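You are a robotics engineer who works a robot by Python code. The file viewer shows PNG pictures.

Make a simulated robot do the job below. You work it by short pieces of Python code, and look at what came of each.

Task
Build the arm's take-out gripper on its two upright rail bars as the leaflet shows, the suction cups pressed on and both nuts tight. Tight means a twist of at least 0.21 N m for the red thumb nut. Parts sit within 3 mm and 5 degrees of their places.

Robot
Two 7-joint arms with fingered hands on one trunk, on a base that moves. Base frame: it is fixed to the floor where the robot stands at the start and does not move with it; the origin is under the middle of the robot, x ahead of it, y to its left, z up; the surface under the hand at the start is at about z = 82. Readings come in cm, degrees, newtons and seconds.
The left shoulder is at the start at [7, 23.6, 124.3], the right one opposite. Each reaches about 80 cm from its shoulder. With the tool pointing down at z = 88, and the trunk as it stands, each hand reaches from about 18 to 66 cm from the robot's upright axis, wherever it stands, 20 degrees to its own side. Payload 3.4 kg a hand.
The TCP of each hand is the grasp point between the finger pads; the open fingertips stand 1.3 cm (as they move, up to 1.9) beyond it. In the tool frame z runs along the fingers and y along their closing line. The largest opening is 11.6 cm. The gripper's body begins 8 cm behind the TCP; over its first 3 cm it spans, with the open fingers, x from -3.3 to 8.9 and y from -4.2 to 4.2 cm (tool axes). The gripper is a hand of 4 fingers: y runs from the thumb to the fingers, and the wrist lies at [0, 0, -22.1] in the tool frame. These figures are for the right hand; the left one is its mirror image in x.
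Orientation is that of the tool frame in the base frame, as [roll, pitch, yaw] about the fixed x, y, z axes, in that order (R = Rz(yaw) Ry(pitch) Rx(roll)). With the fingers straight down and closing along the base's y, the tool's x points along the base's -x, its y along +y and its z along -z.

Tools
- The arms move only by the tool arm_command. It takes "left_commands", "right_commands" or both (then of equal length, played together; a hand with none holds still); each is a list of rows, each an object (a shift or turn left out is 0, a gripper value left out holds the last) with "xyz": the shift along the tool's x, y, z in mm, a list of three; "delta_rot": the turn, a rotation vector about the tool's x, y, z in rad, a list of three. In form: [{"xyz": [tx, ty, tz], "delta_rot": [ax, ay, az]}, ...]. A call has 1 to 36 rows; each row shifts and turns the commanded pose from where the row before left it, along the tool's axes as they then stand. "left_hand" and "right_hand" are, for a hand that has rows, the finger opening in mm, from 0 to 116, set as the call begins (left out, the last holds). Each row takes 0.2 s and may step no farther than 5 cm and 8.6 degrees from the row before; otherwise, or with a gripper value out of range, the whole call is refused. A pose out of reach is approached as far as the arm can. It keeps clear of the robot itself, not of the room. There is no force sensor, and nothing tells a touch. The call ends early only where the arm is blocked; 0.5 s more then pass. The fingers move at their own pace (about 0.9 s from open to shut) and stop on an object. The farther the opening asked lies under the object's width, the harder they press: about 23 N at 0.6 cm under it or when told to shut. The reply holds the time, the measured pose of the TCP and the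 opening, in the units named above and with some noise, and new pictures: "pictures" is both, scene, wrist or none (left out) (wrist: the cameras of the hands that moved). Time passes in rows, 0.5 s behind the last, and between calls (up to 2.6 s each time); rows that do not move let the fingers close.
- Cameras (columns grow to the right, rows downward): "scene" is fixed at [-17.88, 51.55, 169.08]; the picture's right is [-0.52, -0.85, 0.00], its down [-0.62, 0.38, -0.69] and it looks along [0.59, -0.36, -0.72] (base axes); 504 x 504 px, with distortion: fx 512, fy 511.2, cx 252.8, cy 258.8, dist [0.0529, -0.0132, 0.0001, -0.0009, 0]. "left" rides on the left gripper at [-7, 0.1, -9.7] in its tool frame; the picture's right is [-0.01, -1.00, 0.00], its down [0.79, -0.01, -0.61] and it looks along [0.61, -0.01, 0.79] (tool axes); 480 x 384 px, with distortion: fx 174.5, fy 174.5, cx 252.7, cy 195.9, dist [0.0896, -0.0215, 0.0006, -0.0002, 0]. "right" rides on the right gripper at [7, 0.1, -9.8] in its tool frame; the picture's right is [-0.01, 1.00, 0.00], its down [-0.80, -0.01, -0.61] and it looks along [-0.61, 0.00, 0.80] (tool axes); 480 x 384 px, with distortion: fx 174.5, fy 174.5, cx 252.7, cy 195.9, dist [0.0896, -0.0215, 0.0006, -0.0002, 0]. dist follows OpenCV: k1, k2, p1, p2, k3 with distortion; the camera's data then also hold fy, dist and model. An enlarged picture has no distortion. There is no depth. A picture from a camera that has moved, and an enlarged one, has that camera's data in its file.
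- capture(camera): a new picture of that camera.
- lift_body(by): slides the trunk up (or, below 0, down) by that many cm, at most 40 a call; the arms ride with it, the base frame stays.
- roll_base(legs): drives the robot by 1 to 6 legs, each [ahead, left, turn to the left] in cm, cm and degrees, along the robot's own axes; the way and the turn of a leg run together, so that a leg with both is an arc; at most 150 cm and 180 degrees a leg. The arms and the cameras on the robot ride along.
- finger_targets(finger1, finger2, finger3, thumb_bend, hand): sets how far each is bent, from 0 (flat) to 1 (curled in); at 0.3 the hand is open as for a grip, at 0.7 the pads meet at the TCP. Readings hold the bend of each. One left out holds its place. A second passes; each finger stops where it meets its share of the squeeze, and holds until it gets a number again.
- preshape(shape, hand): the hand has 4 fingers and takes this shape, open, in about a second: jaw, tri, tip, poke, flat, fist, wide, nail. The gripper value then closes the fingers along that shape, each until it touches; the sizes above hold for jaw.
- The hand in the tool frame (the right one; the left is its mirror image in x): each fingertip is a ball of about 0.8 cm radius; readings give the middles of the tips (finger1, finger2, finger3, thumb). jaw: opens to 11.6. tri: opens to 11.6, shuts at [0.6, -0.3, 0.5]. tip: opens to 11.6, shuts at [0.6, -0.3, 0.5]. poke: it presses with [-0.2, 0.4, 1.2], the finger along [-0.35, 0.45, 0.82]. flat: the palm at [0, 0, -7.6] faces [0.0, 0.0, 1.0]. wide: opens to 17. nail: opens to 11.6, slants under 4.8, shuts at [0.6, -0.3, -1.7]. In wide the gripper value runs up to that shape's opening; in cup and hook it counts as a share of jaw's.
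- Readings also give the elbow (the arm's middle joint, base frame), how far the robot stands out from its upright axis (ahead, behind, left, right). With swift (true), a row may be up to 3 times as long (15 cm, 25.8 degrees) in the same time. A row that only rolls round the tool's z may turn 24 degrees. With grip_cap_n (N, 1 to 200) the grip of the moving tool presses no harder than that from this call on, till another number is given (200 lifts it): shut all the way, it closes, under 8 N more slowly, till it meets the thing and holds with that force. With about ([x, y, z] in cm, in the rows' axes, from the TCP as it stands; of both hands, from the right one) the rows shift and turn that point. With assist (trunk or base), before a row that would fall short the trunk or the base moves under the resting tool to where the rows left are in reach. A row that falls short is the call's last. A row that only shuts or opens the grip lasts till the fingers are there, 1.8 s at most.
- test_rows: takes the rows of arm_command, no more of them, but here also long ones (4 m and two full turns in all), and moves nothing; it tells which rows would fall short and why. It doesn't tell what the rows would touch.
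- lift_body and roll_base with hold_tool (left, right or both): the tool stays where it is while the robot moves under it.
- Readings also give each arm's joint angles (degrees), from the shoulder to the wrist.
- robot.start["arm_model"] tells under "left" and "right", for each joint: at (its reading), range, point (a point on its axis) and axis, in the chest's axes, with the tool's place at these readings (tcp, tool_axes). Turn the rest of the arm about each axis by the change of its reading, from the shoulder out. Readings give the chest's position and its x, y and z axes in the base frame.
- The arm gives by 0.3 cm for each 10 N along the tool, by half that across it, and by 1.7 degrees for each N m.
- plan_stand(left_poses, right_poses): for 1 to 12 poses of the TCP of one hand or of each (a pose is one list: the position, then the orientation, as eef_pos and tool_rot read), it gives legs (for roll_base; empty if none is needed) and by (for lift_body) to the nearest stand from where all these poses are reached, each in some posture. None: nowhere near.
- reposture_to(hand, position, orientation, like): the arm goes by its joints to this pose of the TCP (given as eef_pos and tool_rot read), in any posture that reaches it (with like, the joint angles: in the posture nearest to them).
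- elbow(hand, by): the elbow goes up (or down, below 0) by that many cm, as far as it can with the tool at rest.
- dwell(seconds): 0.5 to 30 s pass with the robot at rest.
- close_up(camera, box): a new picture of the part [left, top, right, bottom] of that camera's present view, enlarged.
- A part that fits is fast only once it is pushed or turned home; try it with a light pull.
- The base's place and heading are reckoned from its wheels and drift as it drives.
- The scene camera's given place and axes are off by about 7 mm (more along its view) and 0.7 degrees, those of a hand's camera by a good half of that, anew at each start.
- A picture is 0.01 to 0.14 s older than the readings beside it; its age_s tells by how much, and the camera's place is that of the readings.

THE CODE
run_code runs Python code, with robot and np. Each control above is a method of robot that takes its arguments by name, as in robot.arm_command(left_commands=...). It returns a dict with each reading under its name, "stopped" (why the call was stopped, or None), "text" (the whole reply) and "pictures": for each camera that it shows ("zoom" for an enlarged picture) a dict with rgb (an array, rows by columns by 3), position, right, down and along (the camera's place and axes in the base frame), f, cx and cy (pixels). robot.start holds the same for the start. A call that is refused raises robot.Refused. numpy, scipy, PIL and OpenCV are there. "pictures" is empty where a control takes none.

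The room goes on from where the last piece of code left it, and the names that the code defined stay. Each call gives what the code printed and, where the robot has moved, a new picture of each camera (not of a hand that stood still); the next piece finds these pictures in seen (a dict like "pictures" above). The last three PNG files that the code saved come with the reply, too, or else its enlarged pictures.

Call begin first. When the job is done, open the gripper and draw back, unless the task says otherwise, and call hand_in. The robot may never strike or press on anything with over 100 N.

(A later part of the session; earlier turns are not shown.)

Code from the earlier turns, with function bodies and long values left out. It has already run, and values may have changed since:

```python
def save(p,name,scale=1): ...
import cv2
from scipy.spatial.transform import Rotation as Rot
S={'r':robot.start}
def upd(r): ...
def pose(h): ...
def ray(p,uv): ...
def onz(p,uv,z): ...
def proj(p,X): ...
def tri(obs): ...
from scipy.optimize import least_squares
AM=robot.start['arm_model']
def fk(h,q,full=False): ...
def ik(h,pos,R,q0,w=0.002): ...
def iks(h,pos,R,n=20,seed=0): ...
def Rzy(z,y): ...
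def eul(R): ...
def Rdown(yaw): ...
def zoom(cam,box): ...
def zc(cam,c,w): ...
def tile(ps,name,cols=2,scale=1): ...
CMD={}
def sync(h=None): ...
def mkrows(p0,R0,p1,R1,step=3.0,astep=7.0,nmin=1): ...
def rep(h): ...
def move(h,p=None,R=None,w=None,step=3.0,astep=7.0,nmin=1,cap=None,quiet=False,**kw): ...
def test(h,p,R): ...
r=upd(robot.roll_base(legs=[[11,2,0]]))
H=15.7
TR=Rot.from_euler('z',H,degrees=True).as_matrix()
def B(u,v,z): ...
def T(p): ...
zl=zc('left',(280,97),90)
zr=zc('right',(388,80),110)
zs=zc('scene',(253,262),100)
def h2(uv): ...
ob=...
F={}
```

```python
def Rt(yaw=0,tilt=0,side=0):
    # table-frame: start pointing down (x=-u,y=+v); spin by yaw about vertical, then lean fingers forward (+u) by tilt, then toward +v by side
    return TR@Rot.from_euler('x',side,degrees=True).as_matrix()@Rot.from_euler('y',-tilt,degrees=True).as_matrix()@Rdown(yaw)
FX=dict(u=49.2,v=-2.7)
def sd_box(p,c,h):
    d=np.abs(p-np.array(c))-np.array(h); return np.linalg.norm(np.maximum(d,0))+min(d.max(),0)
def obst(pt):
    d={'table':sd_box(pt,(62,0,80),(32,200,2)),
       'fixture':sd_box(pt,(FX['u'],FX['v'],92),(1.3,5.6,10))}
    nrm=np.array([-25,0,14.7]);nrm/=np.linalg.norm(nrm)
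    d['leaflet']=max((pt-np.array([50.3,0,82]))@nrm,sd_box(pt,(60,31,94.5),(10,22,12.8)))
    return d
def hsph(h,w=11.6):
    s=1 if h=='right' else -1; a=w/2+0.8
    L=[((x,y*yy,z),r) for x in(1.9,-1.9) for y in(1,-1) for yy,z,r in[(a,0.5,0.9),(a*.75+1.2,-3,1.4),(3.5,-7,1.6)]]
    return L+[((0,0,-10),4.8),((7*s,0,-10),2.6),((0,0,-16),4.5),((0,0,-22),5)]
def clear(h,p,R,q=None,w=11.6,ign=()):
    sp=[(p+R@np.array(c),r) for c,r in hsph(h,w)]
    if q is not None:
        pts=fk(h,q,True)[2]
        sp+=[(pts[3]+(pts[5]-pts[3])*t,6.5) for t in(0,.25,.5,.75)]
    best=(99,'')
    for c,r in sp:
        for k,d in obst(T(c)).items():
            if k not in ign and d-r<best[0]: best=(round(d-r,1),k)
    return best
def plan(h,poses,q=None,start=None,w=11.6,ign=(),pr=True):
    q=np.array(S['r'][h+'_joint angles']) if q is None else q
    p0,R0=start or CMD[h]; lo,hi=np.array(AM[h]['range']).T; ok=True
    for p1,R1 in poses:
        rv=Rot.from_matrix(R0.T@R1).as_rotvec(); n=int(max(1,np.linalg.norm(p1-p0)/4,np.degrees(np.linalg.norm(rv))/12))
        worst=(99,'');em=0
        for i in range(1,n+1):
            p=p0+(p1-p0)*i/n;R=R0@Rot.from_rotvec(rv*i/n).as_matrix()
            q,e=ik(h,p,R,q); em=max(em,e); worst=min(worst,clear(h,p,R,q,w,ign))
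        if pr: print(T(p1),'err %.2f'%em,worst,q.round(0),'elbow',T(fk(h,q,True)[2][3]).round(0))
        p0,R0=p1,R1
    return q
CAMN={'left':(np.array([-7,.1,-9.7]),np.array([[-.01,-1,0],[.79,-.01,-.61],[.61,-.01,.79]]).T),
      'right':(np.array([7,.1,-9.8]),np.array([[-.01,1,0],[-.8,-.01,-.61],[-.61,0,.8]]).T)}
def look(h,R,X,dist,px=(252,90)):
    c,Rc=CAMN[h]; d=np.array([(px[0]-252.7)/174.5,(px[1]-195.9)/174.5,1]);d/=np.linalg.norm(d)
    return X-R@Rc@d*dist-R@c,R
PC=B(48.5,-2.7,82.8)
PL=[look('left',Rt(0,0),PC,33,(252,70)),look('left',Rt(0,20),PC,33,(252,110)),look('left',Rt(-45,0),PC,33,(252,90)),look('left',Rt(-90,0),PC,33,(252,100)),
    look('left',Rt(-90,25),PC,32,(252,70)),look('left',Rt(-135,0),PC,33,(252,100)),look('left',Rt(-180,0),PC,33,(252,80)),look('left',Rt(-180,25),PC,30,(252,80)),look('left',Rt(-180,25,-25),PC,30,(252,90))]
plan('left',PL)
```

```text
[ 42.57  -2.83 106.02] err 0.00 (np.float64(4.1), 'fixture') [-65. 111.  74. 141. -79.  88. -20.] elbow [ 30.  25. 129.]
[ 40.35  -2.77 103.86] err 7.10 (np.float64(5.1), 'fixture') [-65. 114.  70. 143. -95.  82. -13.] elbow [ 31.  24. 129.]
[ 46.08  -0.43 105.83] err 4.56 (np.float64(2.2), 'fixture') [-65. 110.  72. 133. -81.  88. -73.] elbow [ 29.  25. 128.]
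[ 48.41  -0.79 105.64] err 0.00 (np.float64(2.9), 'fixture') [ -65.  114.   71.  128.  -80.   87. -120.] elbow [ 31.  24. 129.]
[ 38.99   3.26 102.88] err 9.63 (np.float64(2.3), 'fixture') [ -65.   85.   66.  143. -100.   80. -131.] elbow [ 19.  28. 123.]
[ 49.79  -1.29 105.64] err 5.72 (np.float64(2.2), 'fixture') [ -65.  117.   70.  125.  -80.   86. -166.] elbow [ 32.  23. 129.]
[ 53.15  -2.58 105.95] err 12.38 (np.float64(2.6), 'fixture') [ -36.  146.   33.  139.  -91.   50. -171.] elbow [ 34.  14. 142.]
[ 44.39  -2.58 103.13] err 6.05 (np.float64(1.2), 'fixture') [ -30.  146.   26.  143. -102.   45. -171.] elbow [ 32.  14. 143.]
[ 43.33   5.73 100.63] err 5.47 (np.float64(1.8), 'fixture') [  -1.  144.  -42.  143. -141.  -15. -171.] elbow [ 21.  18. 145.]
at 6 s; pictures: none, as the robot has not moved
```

```python
PL=[look('left',Rt(0,0),PC,37,(252,60)),look('left',Rt(0,-15),PC,37,(252,100)),look('left',Rt(45,0),PC,36,(252,80)),look('left',Rt(90,0),PC,36,(252,60)),
    look('left',Rt(90,0,-25),PC,38,(252,110)),look('left',Rt(135,0),PC,36,(252,100)),look('left',Rt(180,0),PC,36,(252,60)),look('left',Rt(180,-15),PC,36,(252,110)),look('left',Rt(180,10,-25),PC,36,(252,60))]
plan('left',PL)
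PR=[look('right',Rt(0,0),PC,37,(252,60)),look('right',Rt(0,15,20),PC,35,(252,100)),look('right',Rt(45,0),PC,36,(252,80)),look('right',Rt(90,0),PC,36,(252,60)),
    look('right',Rt(90,0,25),PC,33,(252,110)),look('right',Rt(135,0),PC,36,(252,60)),look('right',Rt(45,20,20),PC,33,(252,90)),look('right',Rt(-45,0),PC,36,(252,100)),look('right',Rt(-90,0),PC,36,(252,60))]
plan('right',PR)
```

```text
[ 41.35  -2.85 110.03] err 0.00 (np.float64(8.0), 'fixture') [-60. 110.  79. 141. -71.  93. -19.] elbow [ 29.  25. 130.]
[ 54.18  -2.78 109.01] err 0.00 (np.float64(5.8), 'fixture') [-65. 134.  70.  98. -63.  96. -42.] elbow [ 38.  18. 132.]
[ 45.44  -5.92 108.94] err 0.00 (np.float64(5.5), 'fixture') [-54. 123.  67. 132. -70.  84.  25.] elbow [ 33.  22. 133.]
[ 48.65  -9.85 109.03] err 0.00 (np.float64(6.1), 'fixture') [-53. 135.  65. 123. -67.  79.  70.] elbow [ 36.  17. 136.]
[ 48.56   9.4  107.47] err 0.00 (np.float64(6.2), 'fixture') [-53.  86.  60. 115. -66.  88.  23.] elbow [ 20.  28. 124.]
[ 49.59  -3.67 108.6 ] err 0.00 (np.float64(5.6), 'fixture') [-52. 124.  62. 124. -71.  83. 106.] elbow [ 33.  21. 134.]
[ 55.65  -2.55 109.03] err 0.00 (np.float64(5.5), 'fixture') [-53. 130.  58. 109. -69.  81. 141.] elbow [ 35.  19. 135.]
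[ 54.97  -2.63 107.48] err 0.00 (np.float64(5.2), 'fixture') [-60. 137.  59.  96. -59.  89. 134.] elbow [ 38.  17. 134.]
[ 50.98   8.88 107.27] err 0.00 (np.float64(5.3), 'fixture') [-53.  83.  61. 119. -71.  79. 115.] elbow [ 18.  28. 123.]
[ 55.88  -2.91 110.22] err 3.08 (np.float64(6.7), 'leaflet') [102. -22. -90.  48. 101. -91. -19.] elbow [ 42. -34. 129.]
[ 43.74 -11.26 105.89] err 0.00 (np.float64(5.4), 'fixture') [100.   8. -93. 118.  76. -71.  27.] elbow [ 45. -48. 129.]
[ 51.91   0.46 109.14] err 4.44 (np.float64(4.3), 'fixture') [102. -22. -90.  56. 101. -87. -56.] elbow [ 42. -34. 129.]
[ 48.71   4.67 109.22] err 7.15 (np.float64(6.8), 'fixture') [103. -22. -90.  62. 102. -83. -95.] elbow [ 42. -34. 130.]
[ 48.63 -11.78 103.7 ] err 1.95 (np.float64(4.3), 'fixture') [ 91.  15. -92. 104.  91. -63. -91.] elbow [ 45. -51. 125.]
[ 43.43   2.66 109.22] err 5.03 (np.float64(3.4), 'fixture') [ 106.  -22.  -90.   70.  105.  -84. -133.] elbow [ 41. -34. 131.]
[ 42.98  -8.25 104.93] err 2.72 (np.float64(2.7), 'fixture') [105.  -1. -98. 114.  72. -69. -10.] elbow [ 45. -44. 131.]
[ 49.55  -3.95 108.82] err 0.51 (np.float64(4.4), 'fixture') [102. -22. -90.  58. 102. -91.  36.] elbow [ 42. -34. 129.]
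[ 48.29 -10.07 109.22] err 0.00 (np.float64(6.4), 'fixture') [105.  -9. -92.  79. 105. -89.  87.] elbow [ 44. -40. 131.]
at 6 s; pictures: none, as the robot has not moved
```

```python
F['nut1']=B(37.4,3.0,82.8)
OBS=[]
def grab(cam,names,w=80):
    p=robot.capture(camera=cam)['pictures'][cam]; out={}
    for n in names:
        X=F[n]
        if (X-p['position'])@p['along']<3: continue
        uv=proj(p,X)[0]
        Wd,Ht=(504,504) if cam=='scene' else (480,384)
        if 8<uv[0]<Wd-8 and 8<uv[1]<Ht-8: out[n]=zc(cam,uv,w)
    return p,out
NAMES=['bFL','bFR','bBL','bBR','tipL','tipR','nut1']
VL=[]
for p,R in PL:
    if not move('left',p,R): break
    upd(robot.dwell(seconds=0.5))
    VL.append(grab('left',NAMES)+(pose('left'),))
tile([v[0] for v in VL],'a.png',3)
```

```text
left pos [ 40.5    8.27 110.19] err [-0.08 -0.17  0.16] rot err [-0.12  0.07  0.  ] w 11.57 q [-47.7, 111.5, 66.6, 141.5, -68.1, 88.9, -20.2]
left pos [ 52.82  11.91 109.19] err [-0.09 -0.07  0.18] rot err [-0.03  0.1   0.2 ] w 11.57 q [-53.8, 137.7, 54.8, 98.5, -54.6, 88.9, -45.6]
left pos [ 45.03   6.27 109.11] err [-0.32 -0.32  0.17] rot err [-0.19 -0.13  0.  ] w 11.57 q [-34.5, 129.6, 48.1, 133.1, -62.3, 72.9, 20.9]
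left pos [ 49.44   3.28 109.26] err [-0.06 -0.4   0.23] rot err [-0.1  -0.03 -0.1 ] w 11.57 q [-42.6, 140.1, 54.6, 123.0, -60.5, 71.7, 66.9]
left pos [ 44.19  22.1  107.52] err [-0.02 -0.09  0.05] rot err [-0.09 -0.4   0.17] w 11.57 q [-33.2, 84.8, 42.2, 115.9, -67.2, 89.3, 24.6]
left pos [ 48.57   9.45 108.82] err [-0.16 -0.44  0.22] rot err [ 0.13 -0.18  0.2 ] w 11.57 q [-39.8, 128.8, 48.6, 124.9, -65.3, 75.2, 104.5]
left pos [ 54.11  12.31 109.21] err [-0.15 -0.29  0.18] rot err [ 0.15 -0.17 -0.2 ] w 11.57 q [-40.6, 136.8, 43.7, 110.2, -60.1, 72.7, 137.9]
left pos [ 53.56  12.07 107.67] err [-0.07 -0.27  0.19] rot err [ 0.21 -0.04 -0.05] w 11.57 q [-50.1, 142.6, 45.8, 97.3, -50.2, 82.6, 130.4]
left pos [ 46.71  22.28 107.26] err [ 0.03 -0.06 -0.01] rot err [-0.32 -0.16 -0.02] w 11.57 q [-28.4, 79.5, 38.6, 119.7, -74.8, 82.9, 116.7]
at 29 s; pictures: scene, left, a.png
```

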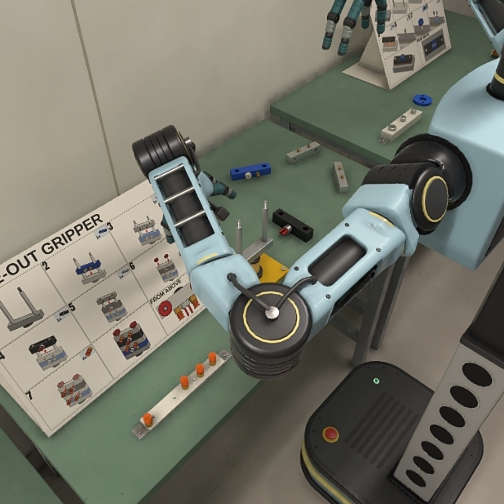

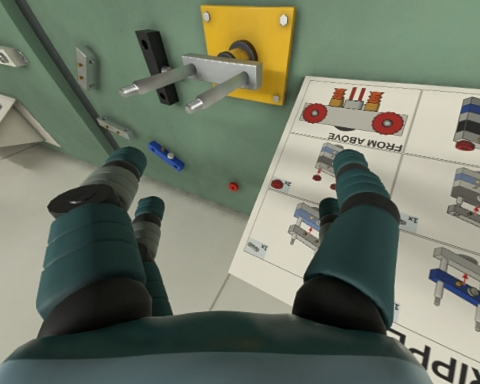

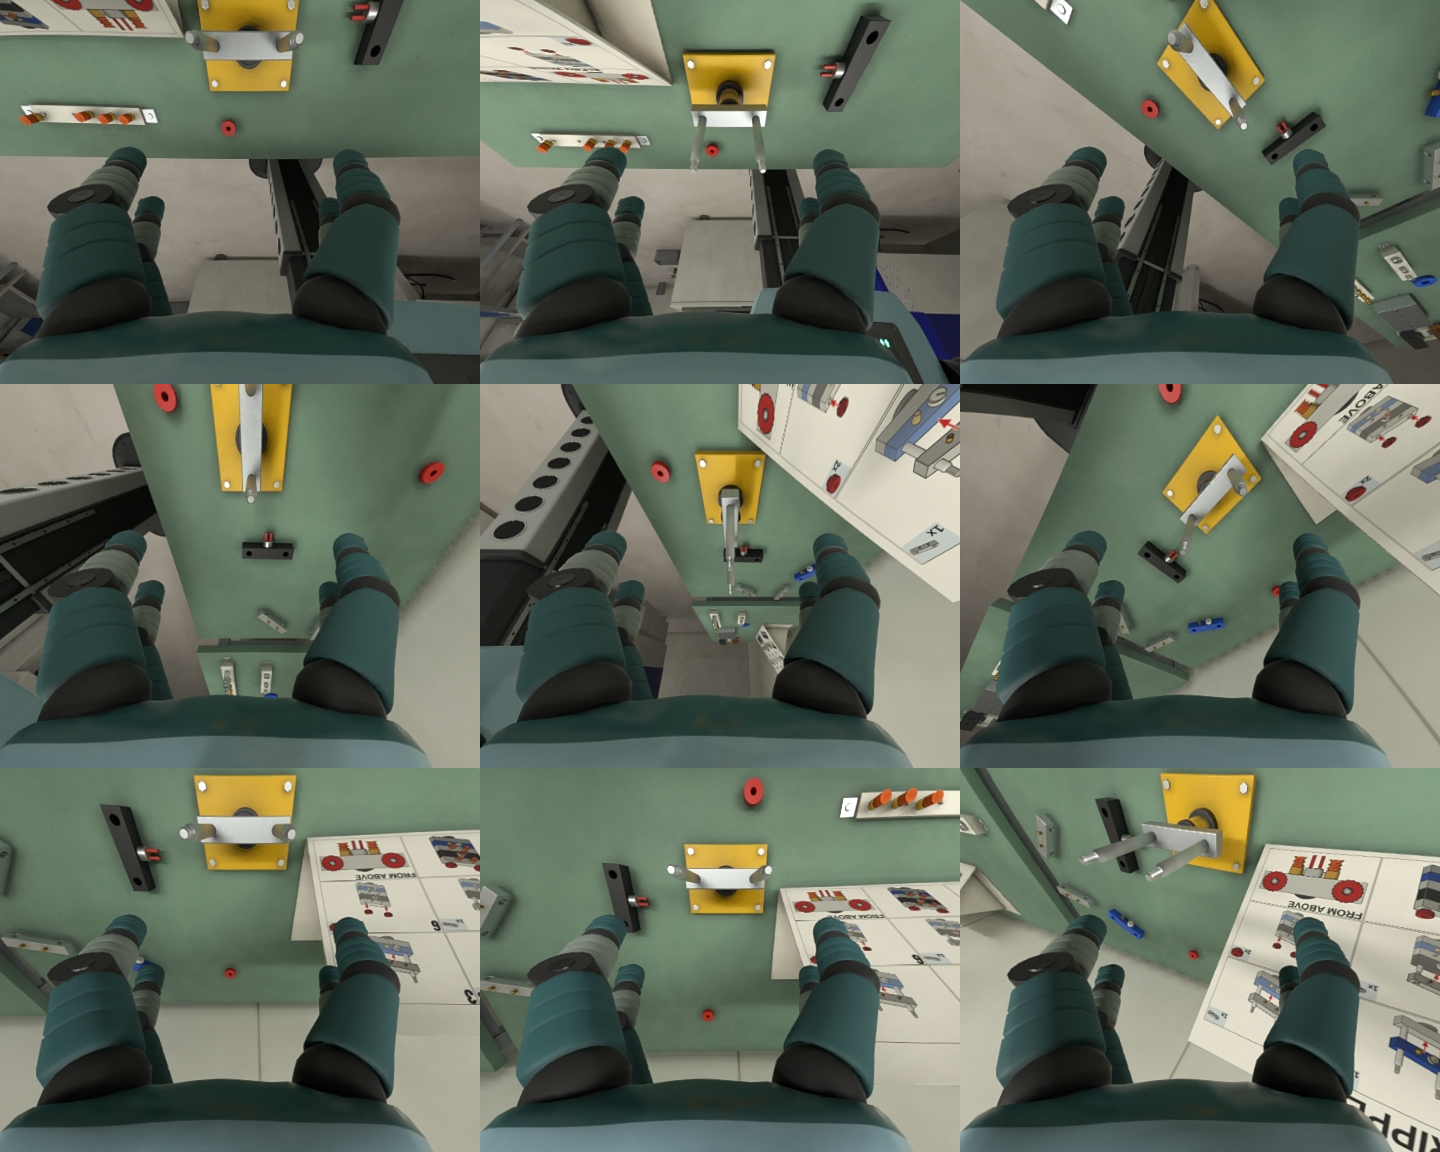

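```python
from scipy import ndimage as ndi
def bolt(z,X):
    uv=proj(z,X)[0]; rad=0.5*z['f']/((X-z['position'])@z['along'])
    im=cv2.GaussianBlur(z['rgb'],(0,0),1.0).astype(float)
    s=im[...,2]/(im[...,0]+1)     # blue/red: yellow low, grey high
    g=im[...,1]/(im[...,0]+1)
    m=(s>0.66)&(g<1.08)&(im[...,0]>70)
    m=ndi.binary_opening(m,iterations=3); lab,n=ndi.label(m); best=None
    for i in range(1,n+1):
        mm=lab==i;a=mm.sum()
        if not 0.25*np.pi*rad**2<a<2.6*np.pi*rad**2: continue
        ring=ndi.binary_dilation(mm,iterations=int(max(4,rad*.5)))&~ndi.binary_dilation(mm,iterations=2)
        if (s[ring]<0.6).mean()<0.85: continue
        c=np.array(ndi.center_of_mass(mm))[::-1]; d=np.linalg.norm(c-uv)
        if d<4*rad and(best is None or d<best[0]): best=(d,c)
    return None if best is None else best[1]
def crop(z,uv,half=40,out=120,mark=None):
    M=np.array([[out/2/half,0,out/2-uv[0]*out/2/half],[0,out/2/half,out/2-uv[1]*out/2/half]])
    im=cv2.warpAffine(z['rgb'],M,(out,out),flags=cv2.INTER_CUBIC)
    if mark is not None:
        q=M@np.r_[mark,1]; cv2.drawMarker(im,(int(round(q[0])),int(round(q[1]))),(255,0,255),cv2.MARKER_CROSS,8,1)
    return im
def sheet(V,names):
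    obs=[];ims=[]
    for i,(p,zs_,ps) in enumerate(V):
        for n in names:
            if n not in zs_: ims.append(np.zeros((120,120,3),np.uint8)); continue
            z=zs_[n]; c=bolt(z,F[n]) if n[0]=='b' else None
            if c is not None: obs.append((i,n,z,c))
            ims.append(crop(z,proj(z,F[n])[0],60,120,c))
    tile(ims,'a.png',len(names)); return obs
OL=sheet(VL,NAMES); print(len(OL))
def corr(z,d):
    Rc=np.stack([z['right'],z['down'],z['along']],1); U,_,Vt=np.linalg.svd(Rc); Rc=U@Vt
    R2=Rc@Rot.from_rotvec(d[3:6]).as_matrix(); o=dict(z)
    o['position']=z['position']+Rc@d[:3]; o['right'],o['down'],o['along']=R2.T
    return o
def bundle(obs,names):
    x0=np.r_[np.zeros(6),np.concatenate([F[n] for n in names])]
    def f(x):
        r=[]
        for i,n,z,c in obs:
            X=x[6+3*names.index(n):9+3*names.index(n)]; zz=corr(z,x[:6])
            r+=list((proj(zz,X)[0]-c)/z['f']*((X-zz['position'])@zz['along']))
        return np.r_[r,x[:3]*0.05/0.4,x[3:6]*0.05/0.007]
    s=least_squares(f,x0,loss='soft_l1',f_scale=0.08)
    res=f(s.x)[:-6].reshape(-1,2)
    cov=np.linalg.inv(s.jac.T@s.jac)*res.var()
    print('d',s.x[:3],np.degrees(s.x[3:6]),'sd',np.sqrt(np.diag(cov))[:3],np.degrees(np.sqrt(np.diag(cov))[3:6]),'rms',res.std())
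    for k,n in enumerate(names): print(n,T(s.x[6+3*k:9+3*k]))
    for i in sorted(set(o[0] for o in obs)): print(i,[(o[1],r.round(2).tolist()) for o,r in zip(obs,res) if o[0]==i])
    return s.x
xL=bundle(OL,NAMES[:4])
```

```text
28
d [ 0.76  0.29 -0.13] [ 0.19  0.36 -0.36] sd [0.27 0.22 0.17] [0.37 0.38 0.33] rms 0.06333299462960483
bFL [44.52  2.71 83.69]
bFR [44.73 -9.15 83.73]
bBL [53.4   2.9  83.65]
bBR [53.61 -9.01 83.53]
0 [('bFL', [-0.1, -0.05]), ('bFR', [-0.1, -0.03])]
1 [('bBL', [0.03, 0.1]), ('bBR', [-0.0, 0.06])]
2 [('bFL', [-0.05, 0.02]), ('bFR', [-0.08, -0.0]), ('bBR', [-0.09, -0.01])]
3 [('bFR', [0.06, 0.04]), ('bBR', [0.06, 0.04])]
4 [('bFL', [0.04, 0.04]), ('bFR', [0.05, 0.06]), ('bBL', [0.05, 0.01]), ('bBR', [0.06, -0.03])]
5 [('bFL', [0.05, 0.03]), ('bFR', [0.07, -0.0]), ('bBL', [0.07, -0.0]), ('bBR', [0.06, -0.04])]
6 [('bFL', [-0.06, -0.0]), ('bFR', [-0.07, -0.01]), ('bBL', [-0.02, 0.04]), ('bBR', [-0.05, 0.03])]
7 [('bFL', [-0.11, -0.05]), ('bFR', [-0.09, -0.06]), ('bBL', [-0.07, -0.03]), ('bBR', [-0.08, -0.03])]
8 [('bFL', [0.14, -0.04]), ('bFR', [0.14, -0.04]), ('bBL', [0.18, -0.0])]
at 29 s; pictures: a.png
```

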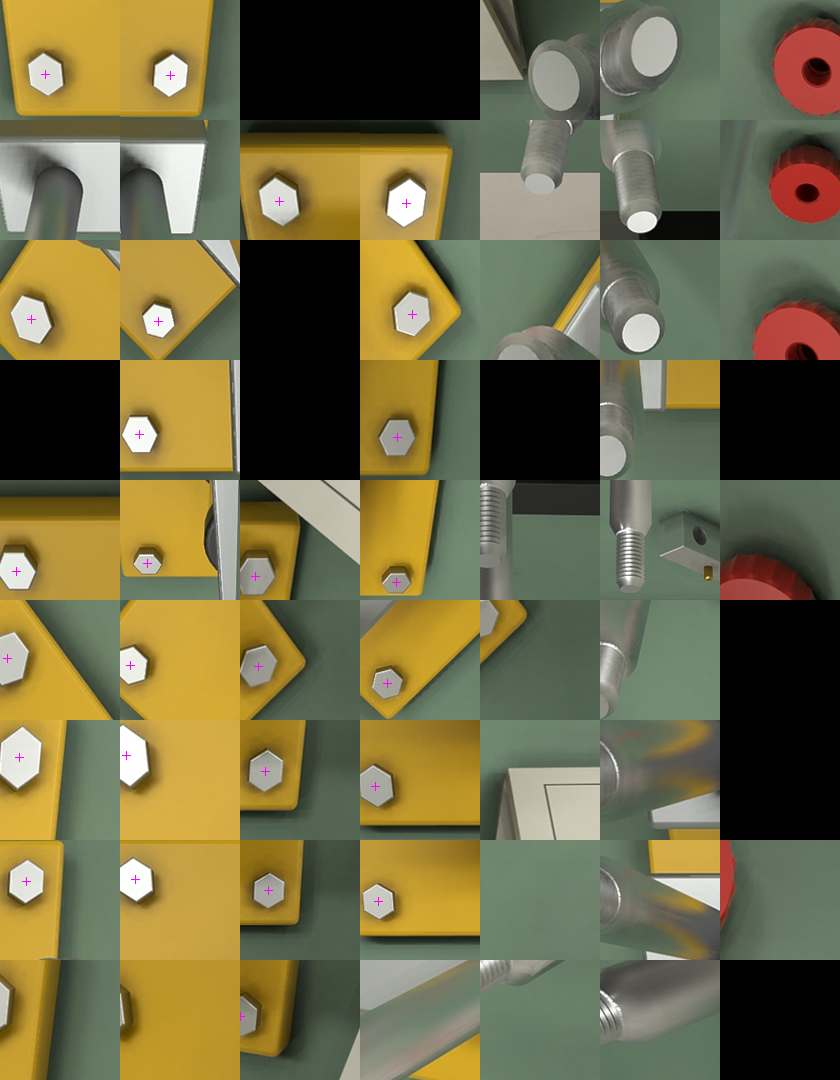

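```python
for i in range(4):
    r=robot.capture(camera='left'); p=r['pictures']['left']; print(p['position'],np.round(p['along'],4).tolist(),[k for k in r if k not in('text',)][:6])
for i in range(3):
    r=upd(robot.dwell(seconds=0.5)); p=robot.capture(camera='left')['pictures']['left']; print(r['left_eef_pos'],r['left_tool_rot'],r['chest position'],p['position'],np.round(p['along'],4).tolist())
for k,n in enumerate(NAMES[:4]): F[n]=xL[6+3*k:9+3*k]
F['tipL']=B(49.9,1.0,101.9);F['tipR']=B(50,-7.2,101.9)
ims=[];IDX=[]
for n in('tipL','tipR'):
  for i,(p,zs_,ps) in enumerate(VL):
    if n in zs_:
        z=corr(zs_[n],xL[:6]); uv=proj(z,F[n])[0]; ims.append(crop(z,uv,100,200)); IDX.append((i,n,uv))
tile(ims,'a.png',6); print([(a,b) for a,b,c in IDX])
```

```text
[ 37.44  23.25 114.94] [0.7865, -0.0751, -0.6131] ['stopped', 'taken', 'pictures']
[ 37.44  23.25 114.94] [0.7865, -0.0751, -0.6131] ['stopped', 'taken', 'pictures']
[ 37.44  23.25 114.94] [0.7865, -0.0751, -0.6131] ['stopped', 'taken', 'pictures']
[ 37.44  23.25 114.94] [0.7865, -0.0751, -0.6131] ['stopped', 'taken', 'pictures']
[46.67, 22.31, 107.26] [154.4, -9.1, 20.0] [17.12, -19.52, 124.47] [ 37.43  23.26 114.94] [0.7865, -0.0752, -0.613]
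[46.67, 22.31, 107.26] [154.4, -9.1, 20.0] [17.12, -19.52, 124.47] [ 37.43  23.26 114.94] [0.7865, -0.0752, -0.6131]
[46.67, 22.31, 107.26] [154.4, -9.1, 20.0] [17.12, -19.52, 124.47] [ 37.43  23.26 114.94] [0.7865, -0.0752, -0.6131]
[(0, 'tipL'), (1, 'tipL'), (2, 'tipL'), (4, 'tipL'), (5, 'tipL'), (6, 'tipL'), (7, 'tipL'), (8, 'tipL'), (0, 'tipR'), (1, 'tipR'), (2, 'tipR'), (3, 'tipR'), (4, 'tipR'), (5, 'tipR'), (6, 'tipR'), (7, 'tipR'), (8, 'tipR')]
at 30 s; pictures: scene, a.png
```

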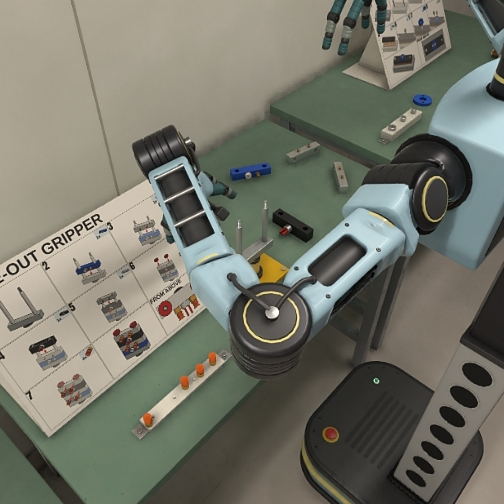

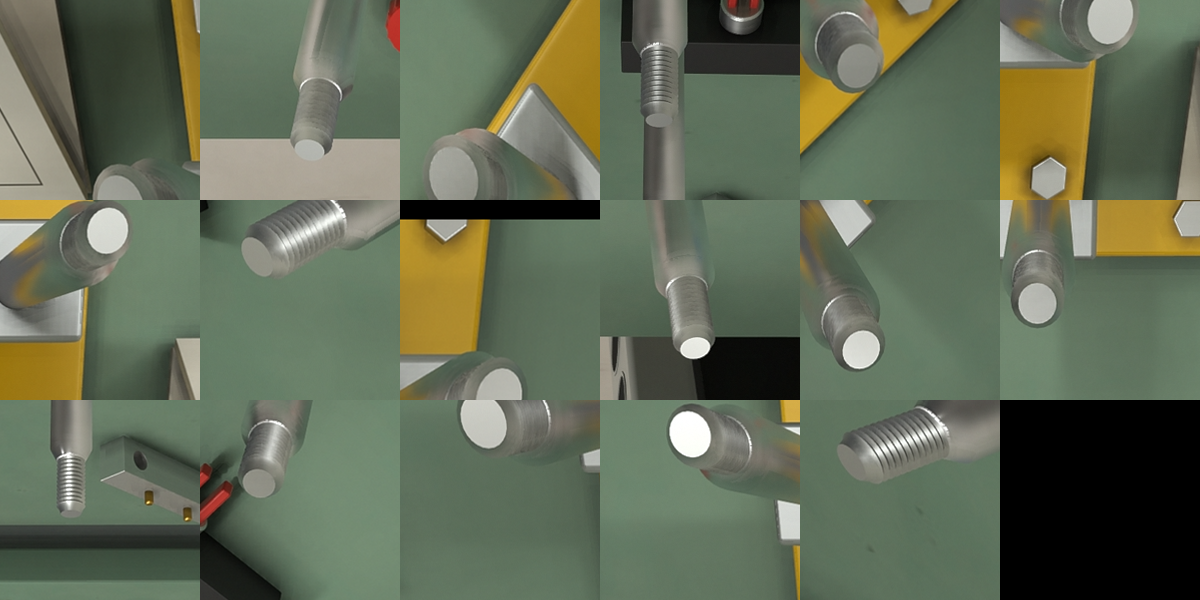

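```python
def disc(z,uv,tol=9):
    g=cv2.GaussianBlur(z['rgb'],(0,0),1.2).astype(float); x,y=int(round(uv[0])),int(round(uv[1]))
    if not(0<=x<g.shape[1] and 0<=y<g.shape[0]): return None
    m=np.abs(g-g[y,x]).max(2)<tol; m=ndi.binary_opening(m,iterations=3); lab,n=ndi.label(m)
    if lab[y,x]==0: return None
    mm=ndi.binary_fill_holes(lab==lab[y,x]); c=np.array(ndi.center_of_mass(mm))[::-1]
    if mm[0].any() or mm[-1].any() or mm[:,0].any() or mm[:,-1].any(): return None
    return c
cl=[(118,196),(309,150),(452,174),(658,120),(857,65),(1110,18),(107,230),(257,256),(499,394),(695,348),(861,349),(1037,303),(70,511),(259,483),(484,423),(689,434),(851,461)]
OT=[]
for k,((i,n,uv),c) in enumerate(zip(IDX,cl)):
    z=VL[i][1][n]; q=uv+np.array([c[0]-200*(k%6)-100,c[1]-200*(k//6)-100]); d=disc(z,q)
    good=d is not None and np.linalg.norm(d-q)<6
    print(i,n,q,d); OT.append((i,n,z,d if good else q))
xL=bundle(OL+OT,NAMES[:6])
for k,n in enumerate(NAMES[:6]): F[n]=xL[6+3*k:9+3*k]
```

```text
0 tipL [258.43 200.49] [260.11 209.5 ]
1 tipL [236.76 197.6 ] [236.64 197.59]
2 tipL [225.29 221.26] [222.2  218.87]
4 tipL [190.05 214.17] [191.73 213.24]
5 tipL [121.36 219.58] [122.37 219.12]
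6 tipL [117.84 160.12] [117.76 157.81]
7 tipL [128.55 162.97] [128.72 163.06]
8 tipL [125.95 165.67] [131.33 167.8 ]
0 tipR [235.52 174.54] [235.18 178.41]
1 tipR [229.27 233.97] [228.99 233.29]
2 tipR [221.97 223.61] [221.64 223.84]
3 tipR [190.3  224.79] [189.89 224.78]
4 tipR [212.46 242.51] None
5 tipR [171.61 235.59] [171.44 235.52]
6 tipR [134.02 191.39] [133.23 188.5 ]
7 tipR [137.87 176.67] [138.6  176.43]
8 tipR [102.15 213.55] [133.82 216.93]
d [ 0.74  0.26 -0.15] [ 0.13  0.33 -0.25] sd [0.04 0.07 0.1 ] [0.07 0.12 0.12] rms 0.05884903800140268
bFL [44.53  2.72 83.68]
bFR [44.72 -9.14 83.73]
bBL [53.41  2.9  83.66]
bBR [53.6  -9.02 83.55]
tipL [ 49.02   0.92 102.34]
tipR [ 49.12  -7.18 102.31]
0 [('bFL', [-0.11, -0.05]), ('bFR', [-0.11, -0.04]), ('tipL', [-0.08, -0.0]), ('tipR', [-0.07, -0.06])]
1 [('bBL', [0.03, 0.1]), ('bBR', [-0.0, 0.06]), ('tipL', [0.02, 0.03]), ('tipR', [0.01, 0.04])]
2 [('bFL', [-0.06, 0.02]), ('bFR', [-0.09, -0.01]), ('bBR', [-0.09, -0.01]), ('tipL', [0.04, 0.05]), ('tipR', [-0.04, -0.0])]
3 [('bFR', [0.05, 0.04]), ('bBR', [0.05, 0.04]), ('tipR', [0.09, 0.04])]
4 [('bFL', [0.05, 0.04]), ('bFR', [0.05, 0.06]), ('bBL', [0.05, 0.01]), ('bBR', [0.06, -0.04]), ('tipL', [-0.01, 0.02]), ('tipR', [-0.01, 0.05])]
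5 [('bFL', [0.05, 0.03]), ('bFR', [0.07, -0.0]), ('bBL', [0.07, -0.0]), ('bBR', [0.06, -0.04]), ('tipL', [0.07, -0.01]), ('tipR', [0.05, -0.05])]
6 [('bFL', [-0.07, -0.01]), ('bFR', [-0.08, -0.01]), ('bBL', [-0.03, 0.04]), ('bBR', [-0.06, 0.03]), ('tipL', [-0.01, 0.07]), ('tipR', [-0.06, 0.03])]
7 [('bFL', [-0.11, -0.05]), ('bFR', [-0.09, -0.06]), ('bBL', [-0.07, -0.03]), ('bBR', [-0.08, -0.03]), ('tipL', [-0.02, -0.01]), ('tipR', [-0.05, -0.05])]
8 [('bFL', [0.14, -0.04]), ('bFR', [0.12, -0.04]), ('bBL', [0.17, -0.0]), ('tipL', [0.04, -0.08]), ('tipR', [0.09, -0.1])]
at 30 s; pictures: none, as the robot has not moved
```

```python
CAL={'left':xL[:6].copy(),'right':np.zeros(6),'scene':np.zeros(6)}
H=16.55; TR=Rot.from_euler('z',H,degrees=True).as_matrix()
for n in NAMES[:6]: print(n,T(F[n]))
c=T((F['tipL']+F['tipR'])/2); FX.update(u=c[0],v=c[1]); print(FX, T(S['r']['chest position']))
for q in ([-20,20,0,120,0,0,0],[-20,20,40,120,0,0,0],[-20,20,-40,120,0,0,0],[-30,25,30,130,-60,30,90],[-30,25,-30,130,-60,30,90]):
    p,R,pts=fk('left',q,True); print(q,'tcp',T(p),'z',T(R[:,2]),'elbow',T(pts[3]),'wrist',T(pts[5]))
```

```text
bFL [44.56  2.06 83.68]
bFR [44.58 -9.8  83.73]
bBL [53.45  2.1  83.66]
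bBR [53.46 -9.81 83.55]
tipL [ 49.03   0.19 102.34]
tipR [ 49.01  -7.91 102.31]
{'u': np.float64(49.0170159868061), 'v': np.float64(-3.862068148402214)} [ 10.85 -23.59 124.47]
[-20, 20, 0, 120, 0, 0, 0] tcp [ 63.56   0.34 104.28] z [ 0.97 -0.19  0.15] elbow [11.99  9.28 99.33] wrist [ 42.04   4.46 101.06]
[-20, 20, 40, 120, 0, 0, 0] tcp [ 56.83  30.51 118.52] z [0.85 0.34 0.39] elbow [ 11.6   11.02 100.15] wrist [ 37.91  23.   109.82]
[-20, 20, -40, 120, 0, 0, 0] tcp [ 48.4  -29.48  97.99] z [ 0.71 -0.71  0.04] elbow [11.12  7.57 98.97] wrist [ 32.73 -13.86  97.2 ]
[-30, 25, 30, 130, -60, 30, 90] tcp [ 56.85   6.65 114.39] z [ 0.87 -0.44  0.22] elbow [  8.2   12.84 102.28] wrist [ 37.58  16.43 109.6 ]
[-30, 25, -30, 130, -60, 30, 90] tcp [ 39.73 -28.51 104.89] z [ 0.38 -0.89  0.25] elbow [  7.55  10.26 101.23] wrist [31.27 -8.81 99.38]
at 30 s; pictures: none, as the robot has not moved
```

```python
qp=[-25,18,68,115,0,0,0]
p,R,pts=fk('left',qp,True); print(T(p),T(R[:,2]),T(pts[3]),T(pts[5]))
plan('left',[(B(42,20,122),Rt(150,10,0))])
move('left',B(42,20,122),Rt(150,10,0))
def repos(h,q):
    p,R=fk(h,q)
    r=upd(robot.reposture_to(hand=h,position=[float(a) for a in p],orientation=eul(R),like=[float(a) for a in q])); CMD[h]=(p,R); rep(h); sync(h); return r
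repos('left',qp)
```

```text
[ 39.36  47.45 122.98] [0.6  0.66 0.46] [  8.44  10.96 101.18] [ 26.13  32.85 112.89]
[ 42.  20. 122.] err 1.97 (np.float64(9.0), 'fixture') [-65.  77. 106. 121. -77. 114.  81.] elbow [ 15.  27. 124.]
['time_s: 32.6', 'left_grip_width: 11.57', 'left_shape: jaw', 'left hand out of reach, approached as far as the arm can: row 7 (row 7: joint 1, 6 at its end (1 is at the shoulder); short by 2.5 cm and 5.0 degrees)', 'right_grip_width: 11.61', 'right_shape: jaw']
left pos [ 36.04  29.96 120.41] err [ 1.48 -1.18 -1.59] rot err [-3.46 -0.45  3.49] w 11.57 q [-64.7, 79.6, 104.1, 119.6, -74.3, 115.8, 88.1]
Traceback (most recent call last):
  File "code18", line 9, in <module>
    repos('left',qp)
    ~~~~~^^^^^^^^^^^
  File "code18", line 8, in repos
    r=upd(robot.reposture_to(hand=h,position=[float(a) for a in p],orientation=eul(R),like=[float(a) for a in q])); CMD[h]=(p,R); rep(h); sync(h); return r
          ~~~~~~~~~~~~~~~~~~^^^^^^^^^^^^^^^^^^^^^^^^^^^^^^^^^^^^^^^^^^^^^^^^^^^^^^^^^^^^^^^^^^^^^^^^^^^^^^^^^^^^^
Refused: it found no way there; nothing moved
at 33 s; pictures: scene, left
```

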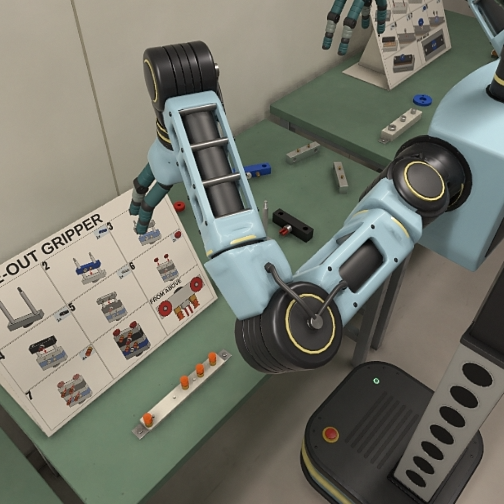

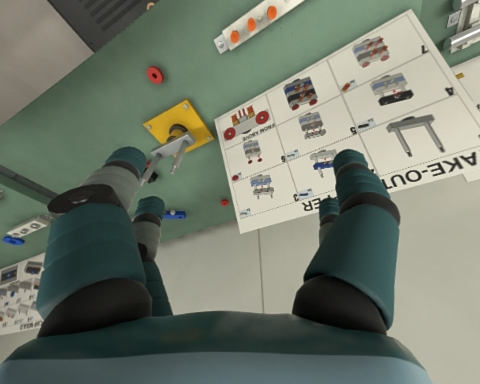

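```python
def jpath(h,q1,n=8,pr=True):
    q0=np.array(S['r'][h+'_joint angles']); out=[]
    for i in range(1,n+1):
        q=q0+(np.array(q1)-q0)*i/n; p,R,pts=fk(h,q,True); out.append((p,R))
        if pr: print(T(p),T(R[:,2]),'elbow',T(pts[3]).round(0),clear(h,p,R,q))
    return out
qp=[-25,28,72,110,-10,15,60]
JP=jpath('left',qp)
```

```text
[ 44.48  16.5  121.65] [ 0.34 -0.3  -0.89] elbow [ 14.  27. 122.] (np.float64(19.9), 'leaflet')
[ 46.14  15.48 124.43] [ 0.53 -0.5  -0.69] elbow [ 11.  26. 120.] (np.float64(19.7), 'leaflet')
[ 47.32  16.07 128.52] [ 0.68 -0.61 -0.4 ] elbow [ 10.  25. 117.] (np.float64(20.8), 'leaflet')
[ 47.59  18.79 133.03] [ 0.8  -0.6  -0.06] elbow [  9.  24. 114.] (np.float64(22.2), 'leaflet')
[ 46.73  23.73 136.77] [ 0.84 -0.47  0.27] elbow [  8.  22. 111.] (np.float64(24.2), 'leaflet')
[ 44.85  30.45 138.42] [ 0.81 -0.23  0.54] elbow [  8.  20. 109.] (np.float64(26.2), 'leaflet')
[ 42.49  37.96 136.96] [0.74 0.08 0.67] elbow [  8.  18. 106.] (np.float64(25.7), 'table')
[ 40.47  44.9  131.92] [0.64 0.4  0.66] elbow [  9.  15. 103.] (np.float64(23.1), 'table')
at 33 s; pictures: none, as the robot has not moved
```

```python
def follow(h,poses,step=4,astep=8,w=None,**kw):
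    p0,R0=CMD[h]; rows=[]
    for p,R in poses:
        rows+=mkrows(p0,R0,np.array(p,float),R,step,astep); p0,R0=np.array(p,float),R
    ok=True
    while rows:
        a={h+'_commands':rows[:36]}; rows=rows[36:]
        if w is not None: a[h+'_hand']=w
        r=upd(robot.arm_command(**a,**kw))
        if r['stopped'] or 'out of reach' in r['text']:
            print([l for l in r['text'].split('\n') if ': [' not in l]); ok=False; break
    CMD[h]=(p0,R0); rep(h)
    if not ok: sync(h)
    return ok
follow('left',JP)
print(T(S['r']['left_elbow']))
r=upd(robot.elbow(hand='left',by=-25)); print(T(S['r']['left_elbow']),S['r']['left_joint angles'])
```

```text
left pos [ 25.97  54.54 131.81] err [-0.03 -0.02 -0.11] rot err [-0.05  0.08 -0.32] w 11.57 q [-18.4, 25.4, 73.3, 110.4, -33.5, 17.9, 80.0]
[ 11.31  14.29 101.61]
[ 16.36  12.83 100.07] [-6.1, 22.2, 75.4, 110.5, -60.7, 25.8, 99.9]
at 39 s; pictures: scene, left
```

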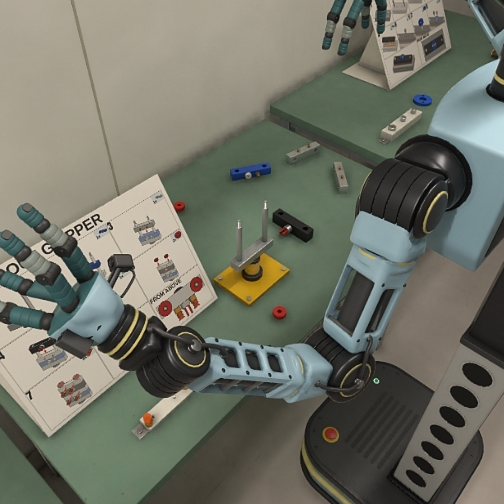

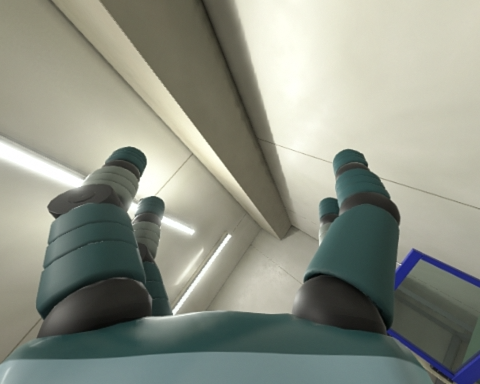

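```python
sync()
ZS={'blue':zc('scene',(250,173),56),'g2':zc('scene',(303,152),56),'g1':zc('scene',(340,177),56),'black':zc('scene',(292,226),56)}
tile(list(ZS.values()),'b.png')
ZF=[zc('scene',(252,222),56),zc('scene',(253,277),84)]
tile(ZF,'a.png')
OS=[]
for n in ('bFL','bFR','bBL'):
    c=bolt(ZF[1],F[n]); print(n,c,proj(ZF[1],F[n]))
for n in('tipL','tipR'): print(n,proj(ZF[0],F[n]))
```

```text
bFL [226.48 376.75] [[256.8 367.9]]
bFR [434.33 200.21] [[465.45 187.32]]
bBL [ 52.76 254.61] [[ 78.93 245.76]]
tipL [[173.83 216.11]]
tipR [[417.84  39.99]]
at 39 s; pictures: b.png, a.png
```

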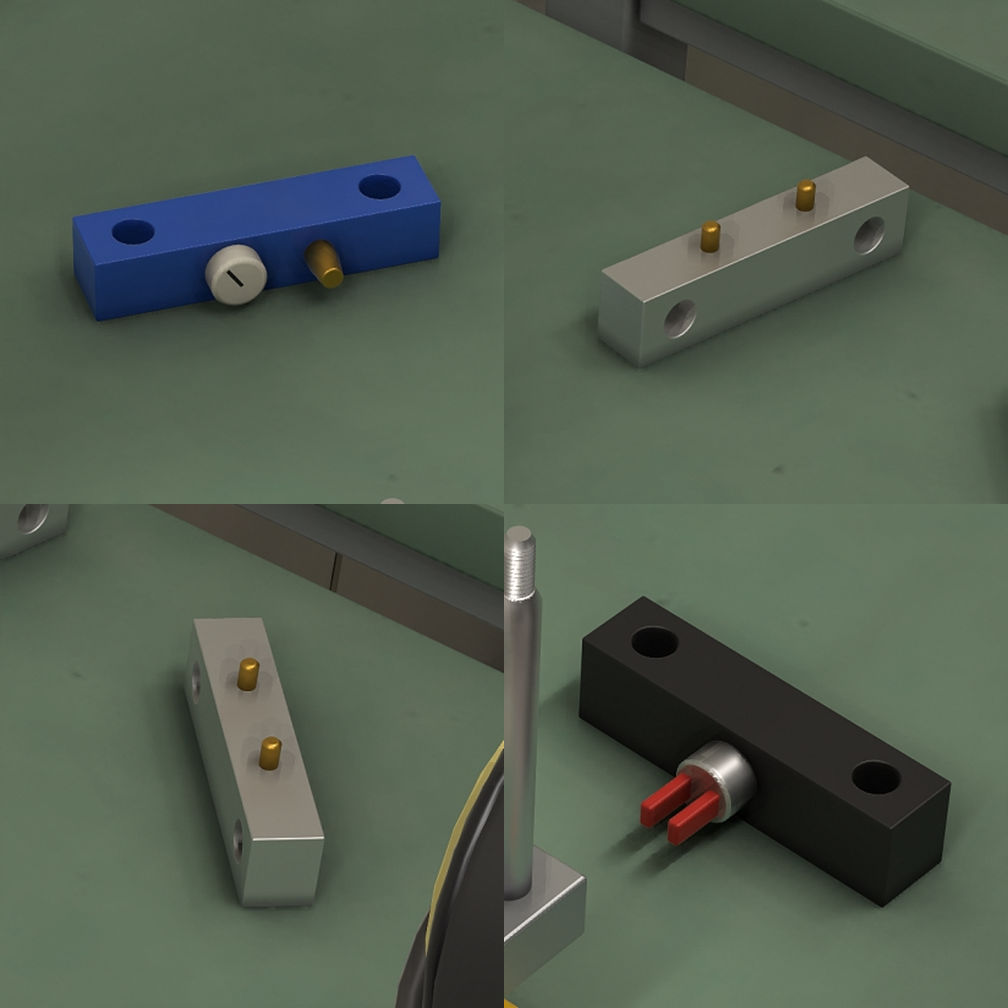

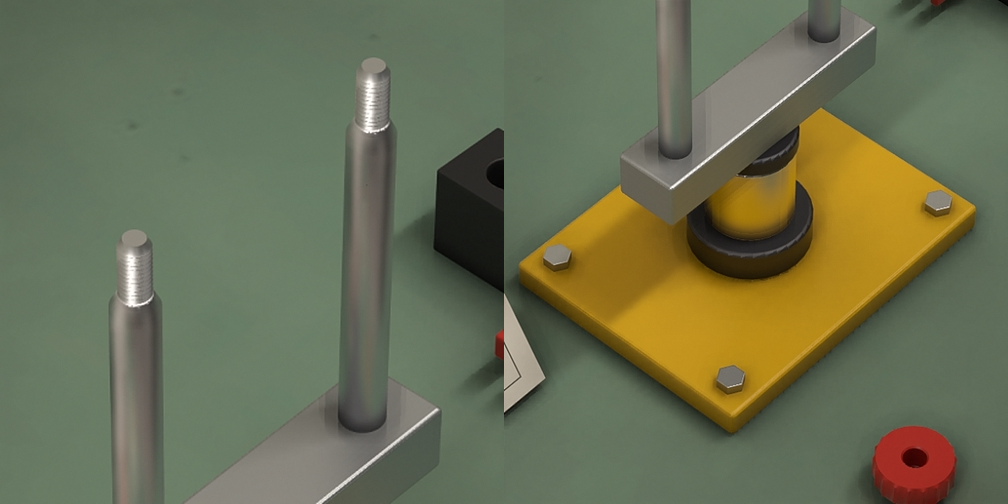

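```python
OS=[(ZF[1],F[n],bolt(ZF[1],F[n])) for n in('bFL','bFR','bBL')]+[(ZF[0],F['tipL'],np.array([134.5,237.5])),(ZF[0],F['tipR'],np.array([373.5,65.5]))]
def f(d): return np.r_[np.concatenate([(proj(corr(z,d),X)[0]-c)/z['f']*110/0.05 for z,X,c in OS]),d[:3]/1.0,d[3:]/0.015]
s=least_squares(f,np.zeros(6)); CAL['scene']=s.x; print(s.x[:3],np.degrees(s.x[3:]),f(s.x)[:10]*0.05)
def C(cam,z): return corr(z,CAL[cam])
ZT=82.25
def fitbox(z,pts,x0):
    # pts: list of (sx,sy,top,uv)
    def f(x):
        u,v,a,L,W,Hh=x; r=[]
        for sx,sy,t,uv in pts:
            d=Rot.from_euler('z',a,degrees=True).apply([sx*W/2,sy*L/2,0])
            r+=list(proj(z,B(u+d[0],v+d[1],ZT+t*Hh))[0]-uv)
        return np.array(r)
    s=least_squares(f,x0); print(s.x,'rms',s.fun.std()); return s.x
o=np.array
zb=C('scene',ZS['blue']); xb=fitbox(zb,[(-1,1,1,o([95,265])),(1,1,1,o([73,217])),(1,-1,1,o([416,155])),(-1,-1,1,o([440,203])),(-1,-1,0,o([438,258])),(-1,1,0,o([98,321]))],[76,-30,-20,11,2.4,2])
print('holes',[T(onz(zb,uv,ZT+xb[5])) for uv in[(133,231),(379,186)]],'hole w',42/zb['f']*np.linalg.norm(B(xb[0],xb[1],84)-zb['position']))
zg=C('scene',ZS['g2']); xg2=fitbox(zg,[(-1,1,1,o([139,301])),(1,1,1,o([97,271])),(1,-1,1,o([363,156])),(-1,-1,1,o([405,185])),(-1,-1,0,o([400,251])),(-1,1,0,o([137,367]))],[71,-47,0,11,2,2.4])
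zg=C('scene',ZS['g1']); xg1=fitbox(zg,[(-1,1,1,o([324,333])),(1,1,1,o([252,334])),(1,-1,1,o([193,115])),(-1,-1,1,o([263,114])),(-1,1,0,o([315,402])),(1,1,0,o([244,403]))],[56,-45,50,11,2,2.4])
zk=C('scene',ZS['black']); xk=fitbox(zk,[(-1,1,1,o([78,134])),(1,1,1,o([139,92])),(1,-1,1,o([447,278])),(-1,-1,1,o([386,323])),(-1,-1,0,o([379,402])),(1,-1,0,o([437,357])),(-1,1,0,o([76,213]))],[52,-20,-90,11,2.4,2.6])
print('holes',[T(onz(zk,uv,ZT+xk[5])) for uv in[(150,137),(373,273)]])
zf=C('scene',ZF[1])
for uv in[(621,156),(671,189),(875,28)]:
    print([T(onz(zf,(uv[0]-504,uv[1]),zz)) for zz in(90.5,91,91.5)])
```

```text
[ 0.27  0.1  -1.41] [ 0.27  0.39 -0.33] [ 0.01 -0.    0.   -0.02 -0.03  0.02 -0.03  0.    0.04  0.  ]
[ 75.42 -32.56 -30.58  11.19   2.57   2.14] rms 0.6903101685891779
holes [array([ 77.5 , -29.12,  84.39]), array([ 73.45, -36.06,  84.39])] hole w 1.3293464867732525
[ 70.03 -49.43 -11.7   11.24   2.14   2.51] rms 0.9686679118109494
[ 55.12 -47.1   44.93  11.11   2.18   2.59] rms 1.0398045498875585
[ 52.33 -22.69 -91.48  11.15   2.54   2.96] rms 0.6500703460656428
holes [array([ 56.39, -22.82,  85.21]), array([ 48.31, -22.61,  85.21])]
[array([50.58,  1.33, 90.5 ]), array([50.24,  1.67, 91.  ]), array([49.9 ,  2.01, 91.5 ])]
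[array([48.15,  1.3 , 90.5 ]), array([47.83,  1.64, 91.  ]), array([47.51,  1.98, 91.5 ])]
[array([48.17, -9.87, 90.5 ]), array([47.84, -9.46, 91.  ]), array([47.52, -9.05, 91.5 ])]
at 39 s; pictures: none, as the robot has not moved
```

```python
def fing(h): 
    r=S['r']; print(r[h+'_shape'],'w',r[h+'_grip_width'],'bend',r[h+'_bend'],r[h+'_fingertips'])
Z=[{'xyz':[0,0,0]}]
def grip(h,w,cap=None,n=1):
    a={h+'_commands':Z*n,h+'_hand':w}
    if cap is not None: a['grip_cap_n']=cap
    r=upd(robot.arm_command(**a)); fing(h); return r
ims=[]
for sh,ws in(('tip',(116,80,28,14)),('tri',(116,28,14)),('wide',(170,130,111))):
    upd(robot.preshape(shape=sh,hand='right')); fing('right')
    for w in ws:
        grip('right',w)
        if w in(116,28,111,170): ims.append(robot.capture(camera='right')['pictures']['right'])
tile(ims,'a.png',2)
```

```text
tip w 11.61 bend [0.3, 0.3, 0.3, 0.3] [[1.88, 6.63, 0.49], [-1.93, 6.67, 0.49], [-1.89, -6.56, 0.48], [1.89, -6.56, 0.53]]
tip w 11.61 bend [0.3, 0.3, 0.3, 0.3] [[1.88, 6.63, 0.49], [-1.93, 6.67, 0.49], [-1.89, -6.56, 0.48], [1.89, -6.56, 0.53]]
tip w 7.98 bend [0.43, 0.43, 0.43, 0.42] [[1.91, 4.72, 0.5], [-1.84, 4.74, 0.48], [-1.89, -4.73, 0.55], [1.83, -4.85, 0.54]]
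tip w 2.91 bend [0.61, 0.61, 0.61, 0.6] [[1.89, 2.04, 0.44], [-1.86, 2.11, 0.44], [-1.93, -2.11, 0.45], [1.86, -2.21, 0.39]]
tip w 1.54 bend [0.66, 0.67, 0.67, 0.64] [[1.91, 1.49, 0.37], [-1.94, 1.28, 0.4], [-1.95, -1.32, 0.42], [1.92, -1.55, 0.36]]
tri w 11.56 bend [0.31, 0.31, 0.31, 0.28] [[1.89, 6.42, 0.62], [-1.84, 6.45, 0.52], [-1.94, -6.37, 0.54], [1.88, -6.49, 0.51]]
tri w 11.61 bend [0.3, 0.31, 0.31, 0.29] [[1.77, 6.66, 0.44], [-1.87, 6.47, 0.44], [-1.91, -6.55, 0.49], [1.89, -6.59, 0.52]]
tri w 2.75 bend [0.6, 0.6, 0.6, 0.6] [[1.86, 2.19, 0.4], [-1.97, 2.25, 0.53], [-1.87, -2.18, 0.51], [1.88, -2.11, 0.35]]
tri w 1.39 bend [0.66, 0.66, 0.66, 0.65] [[1.9, 1.4, 0.37], [-1.88, 1.38, 0.48], [-1.9, -1.47, 0.38], [1.95, -1.57, 0.51]]
wide w 16.65 bend [0.01, 0.0, 0.0, 0.11] [[1.81, 9.05, -1.06], [-1.89, 9.17, -1.05], [-1.92, -9.18, -1.13], [1.93, -9.07, -1.11]]
wide w 16.9 bend [0.0, 0.0, 0.0, 0.02] [[1.88, 9.35, -1.27], [-1.85, 9.42, -1.34], [-1.93, -9.31, -1.28], [1.92, -9.4, -1.29]]
wide w 12.99 bend [0.23, 0.23, 0.23, 0.31] [[1.94, 7.34, 0.04], [-1.9, 7.33, 0.03], [-1.96, -7.33, 0.11], [1.93, -7.31, 0.16]]
wide w 11.18 bend [0.31, 0.31, 0.31, 0.32] [[1.85, 6.56, 0.45], [-1.96, 6.43, 0.48], [-1.93, -6.41, 0.57], [1.97, -6.41, 0.51]]
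at 54 s; pictures: scene, right, a.png
```

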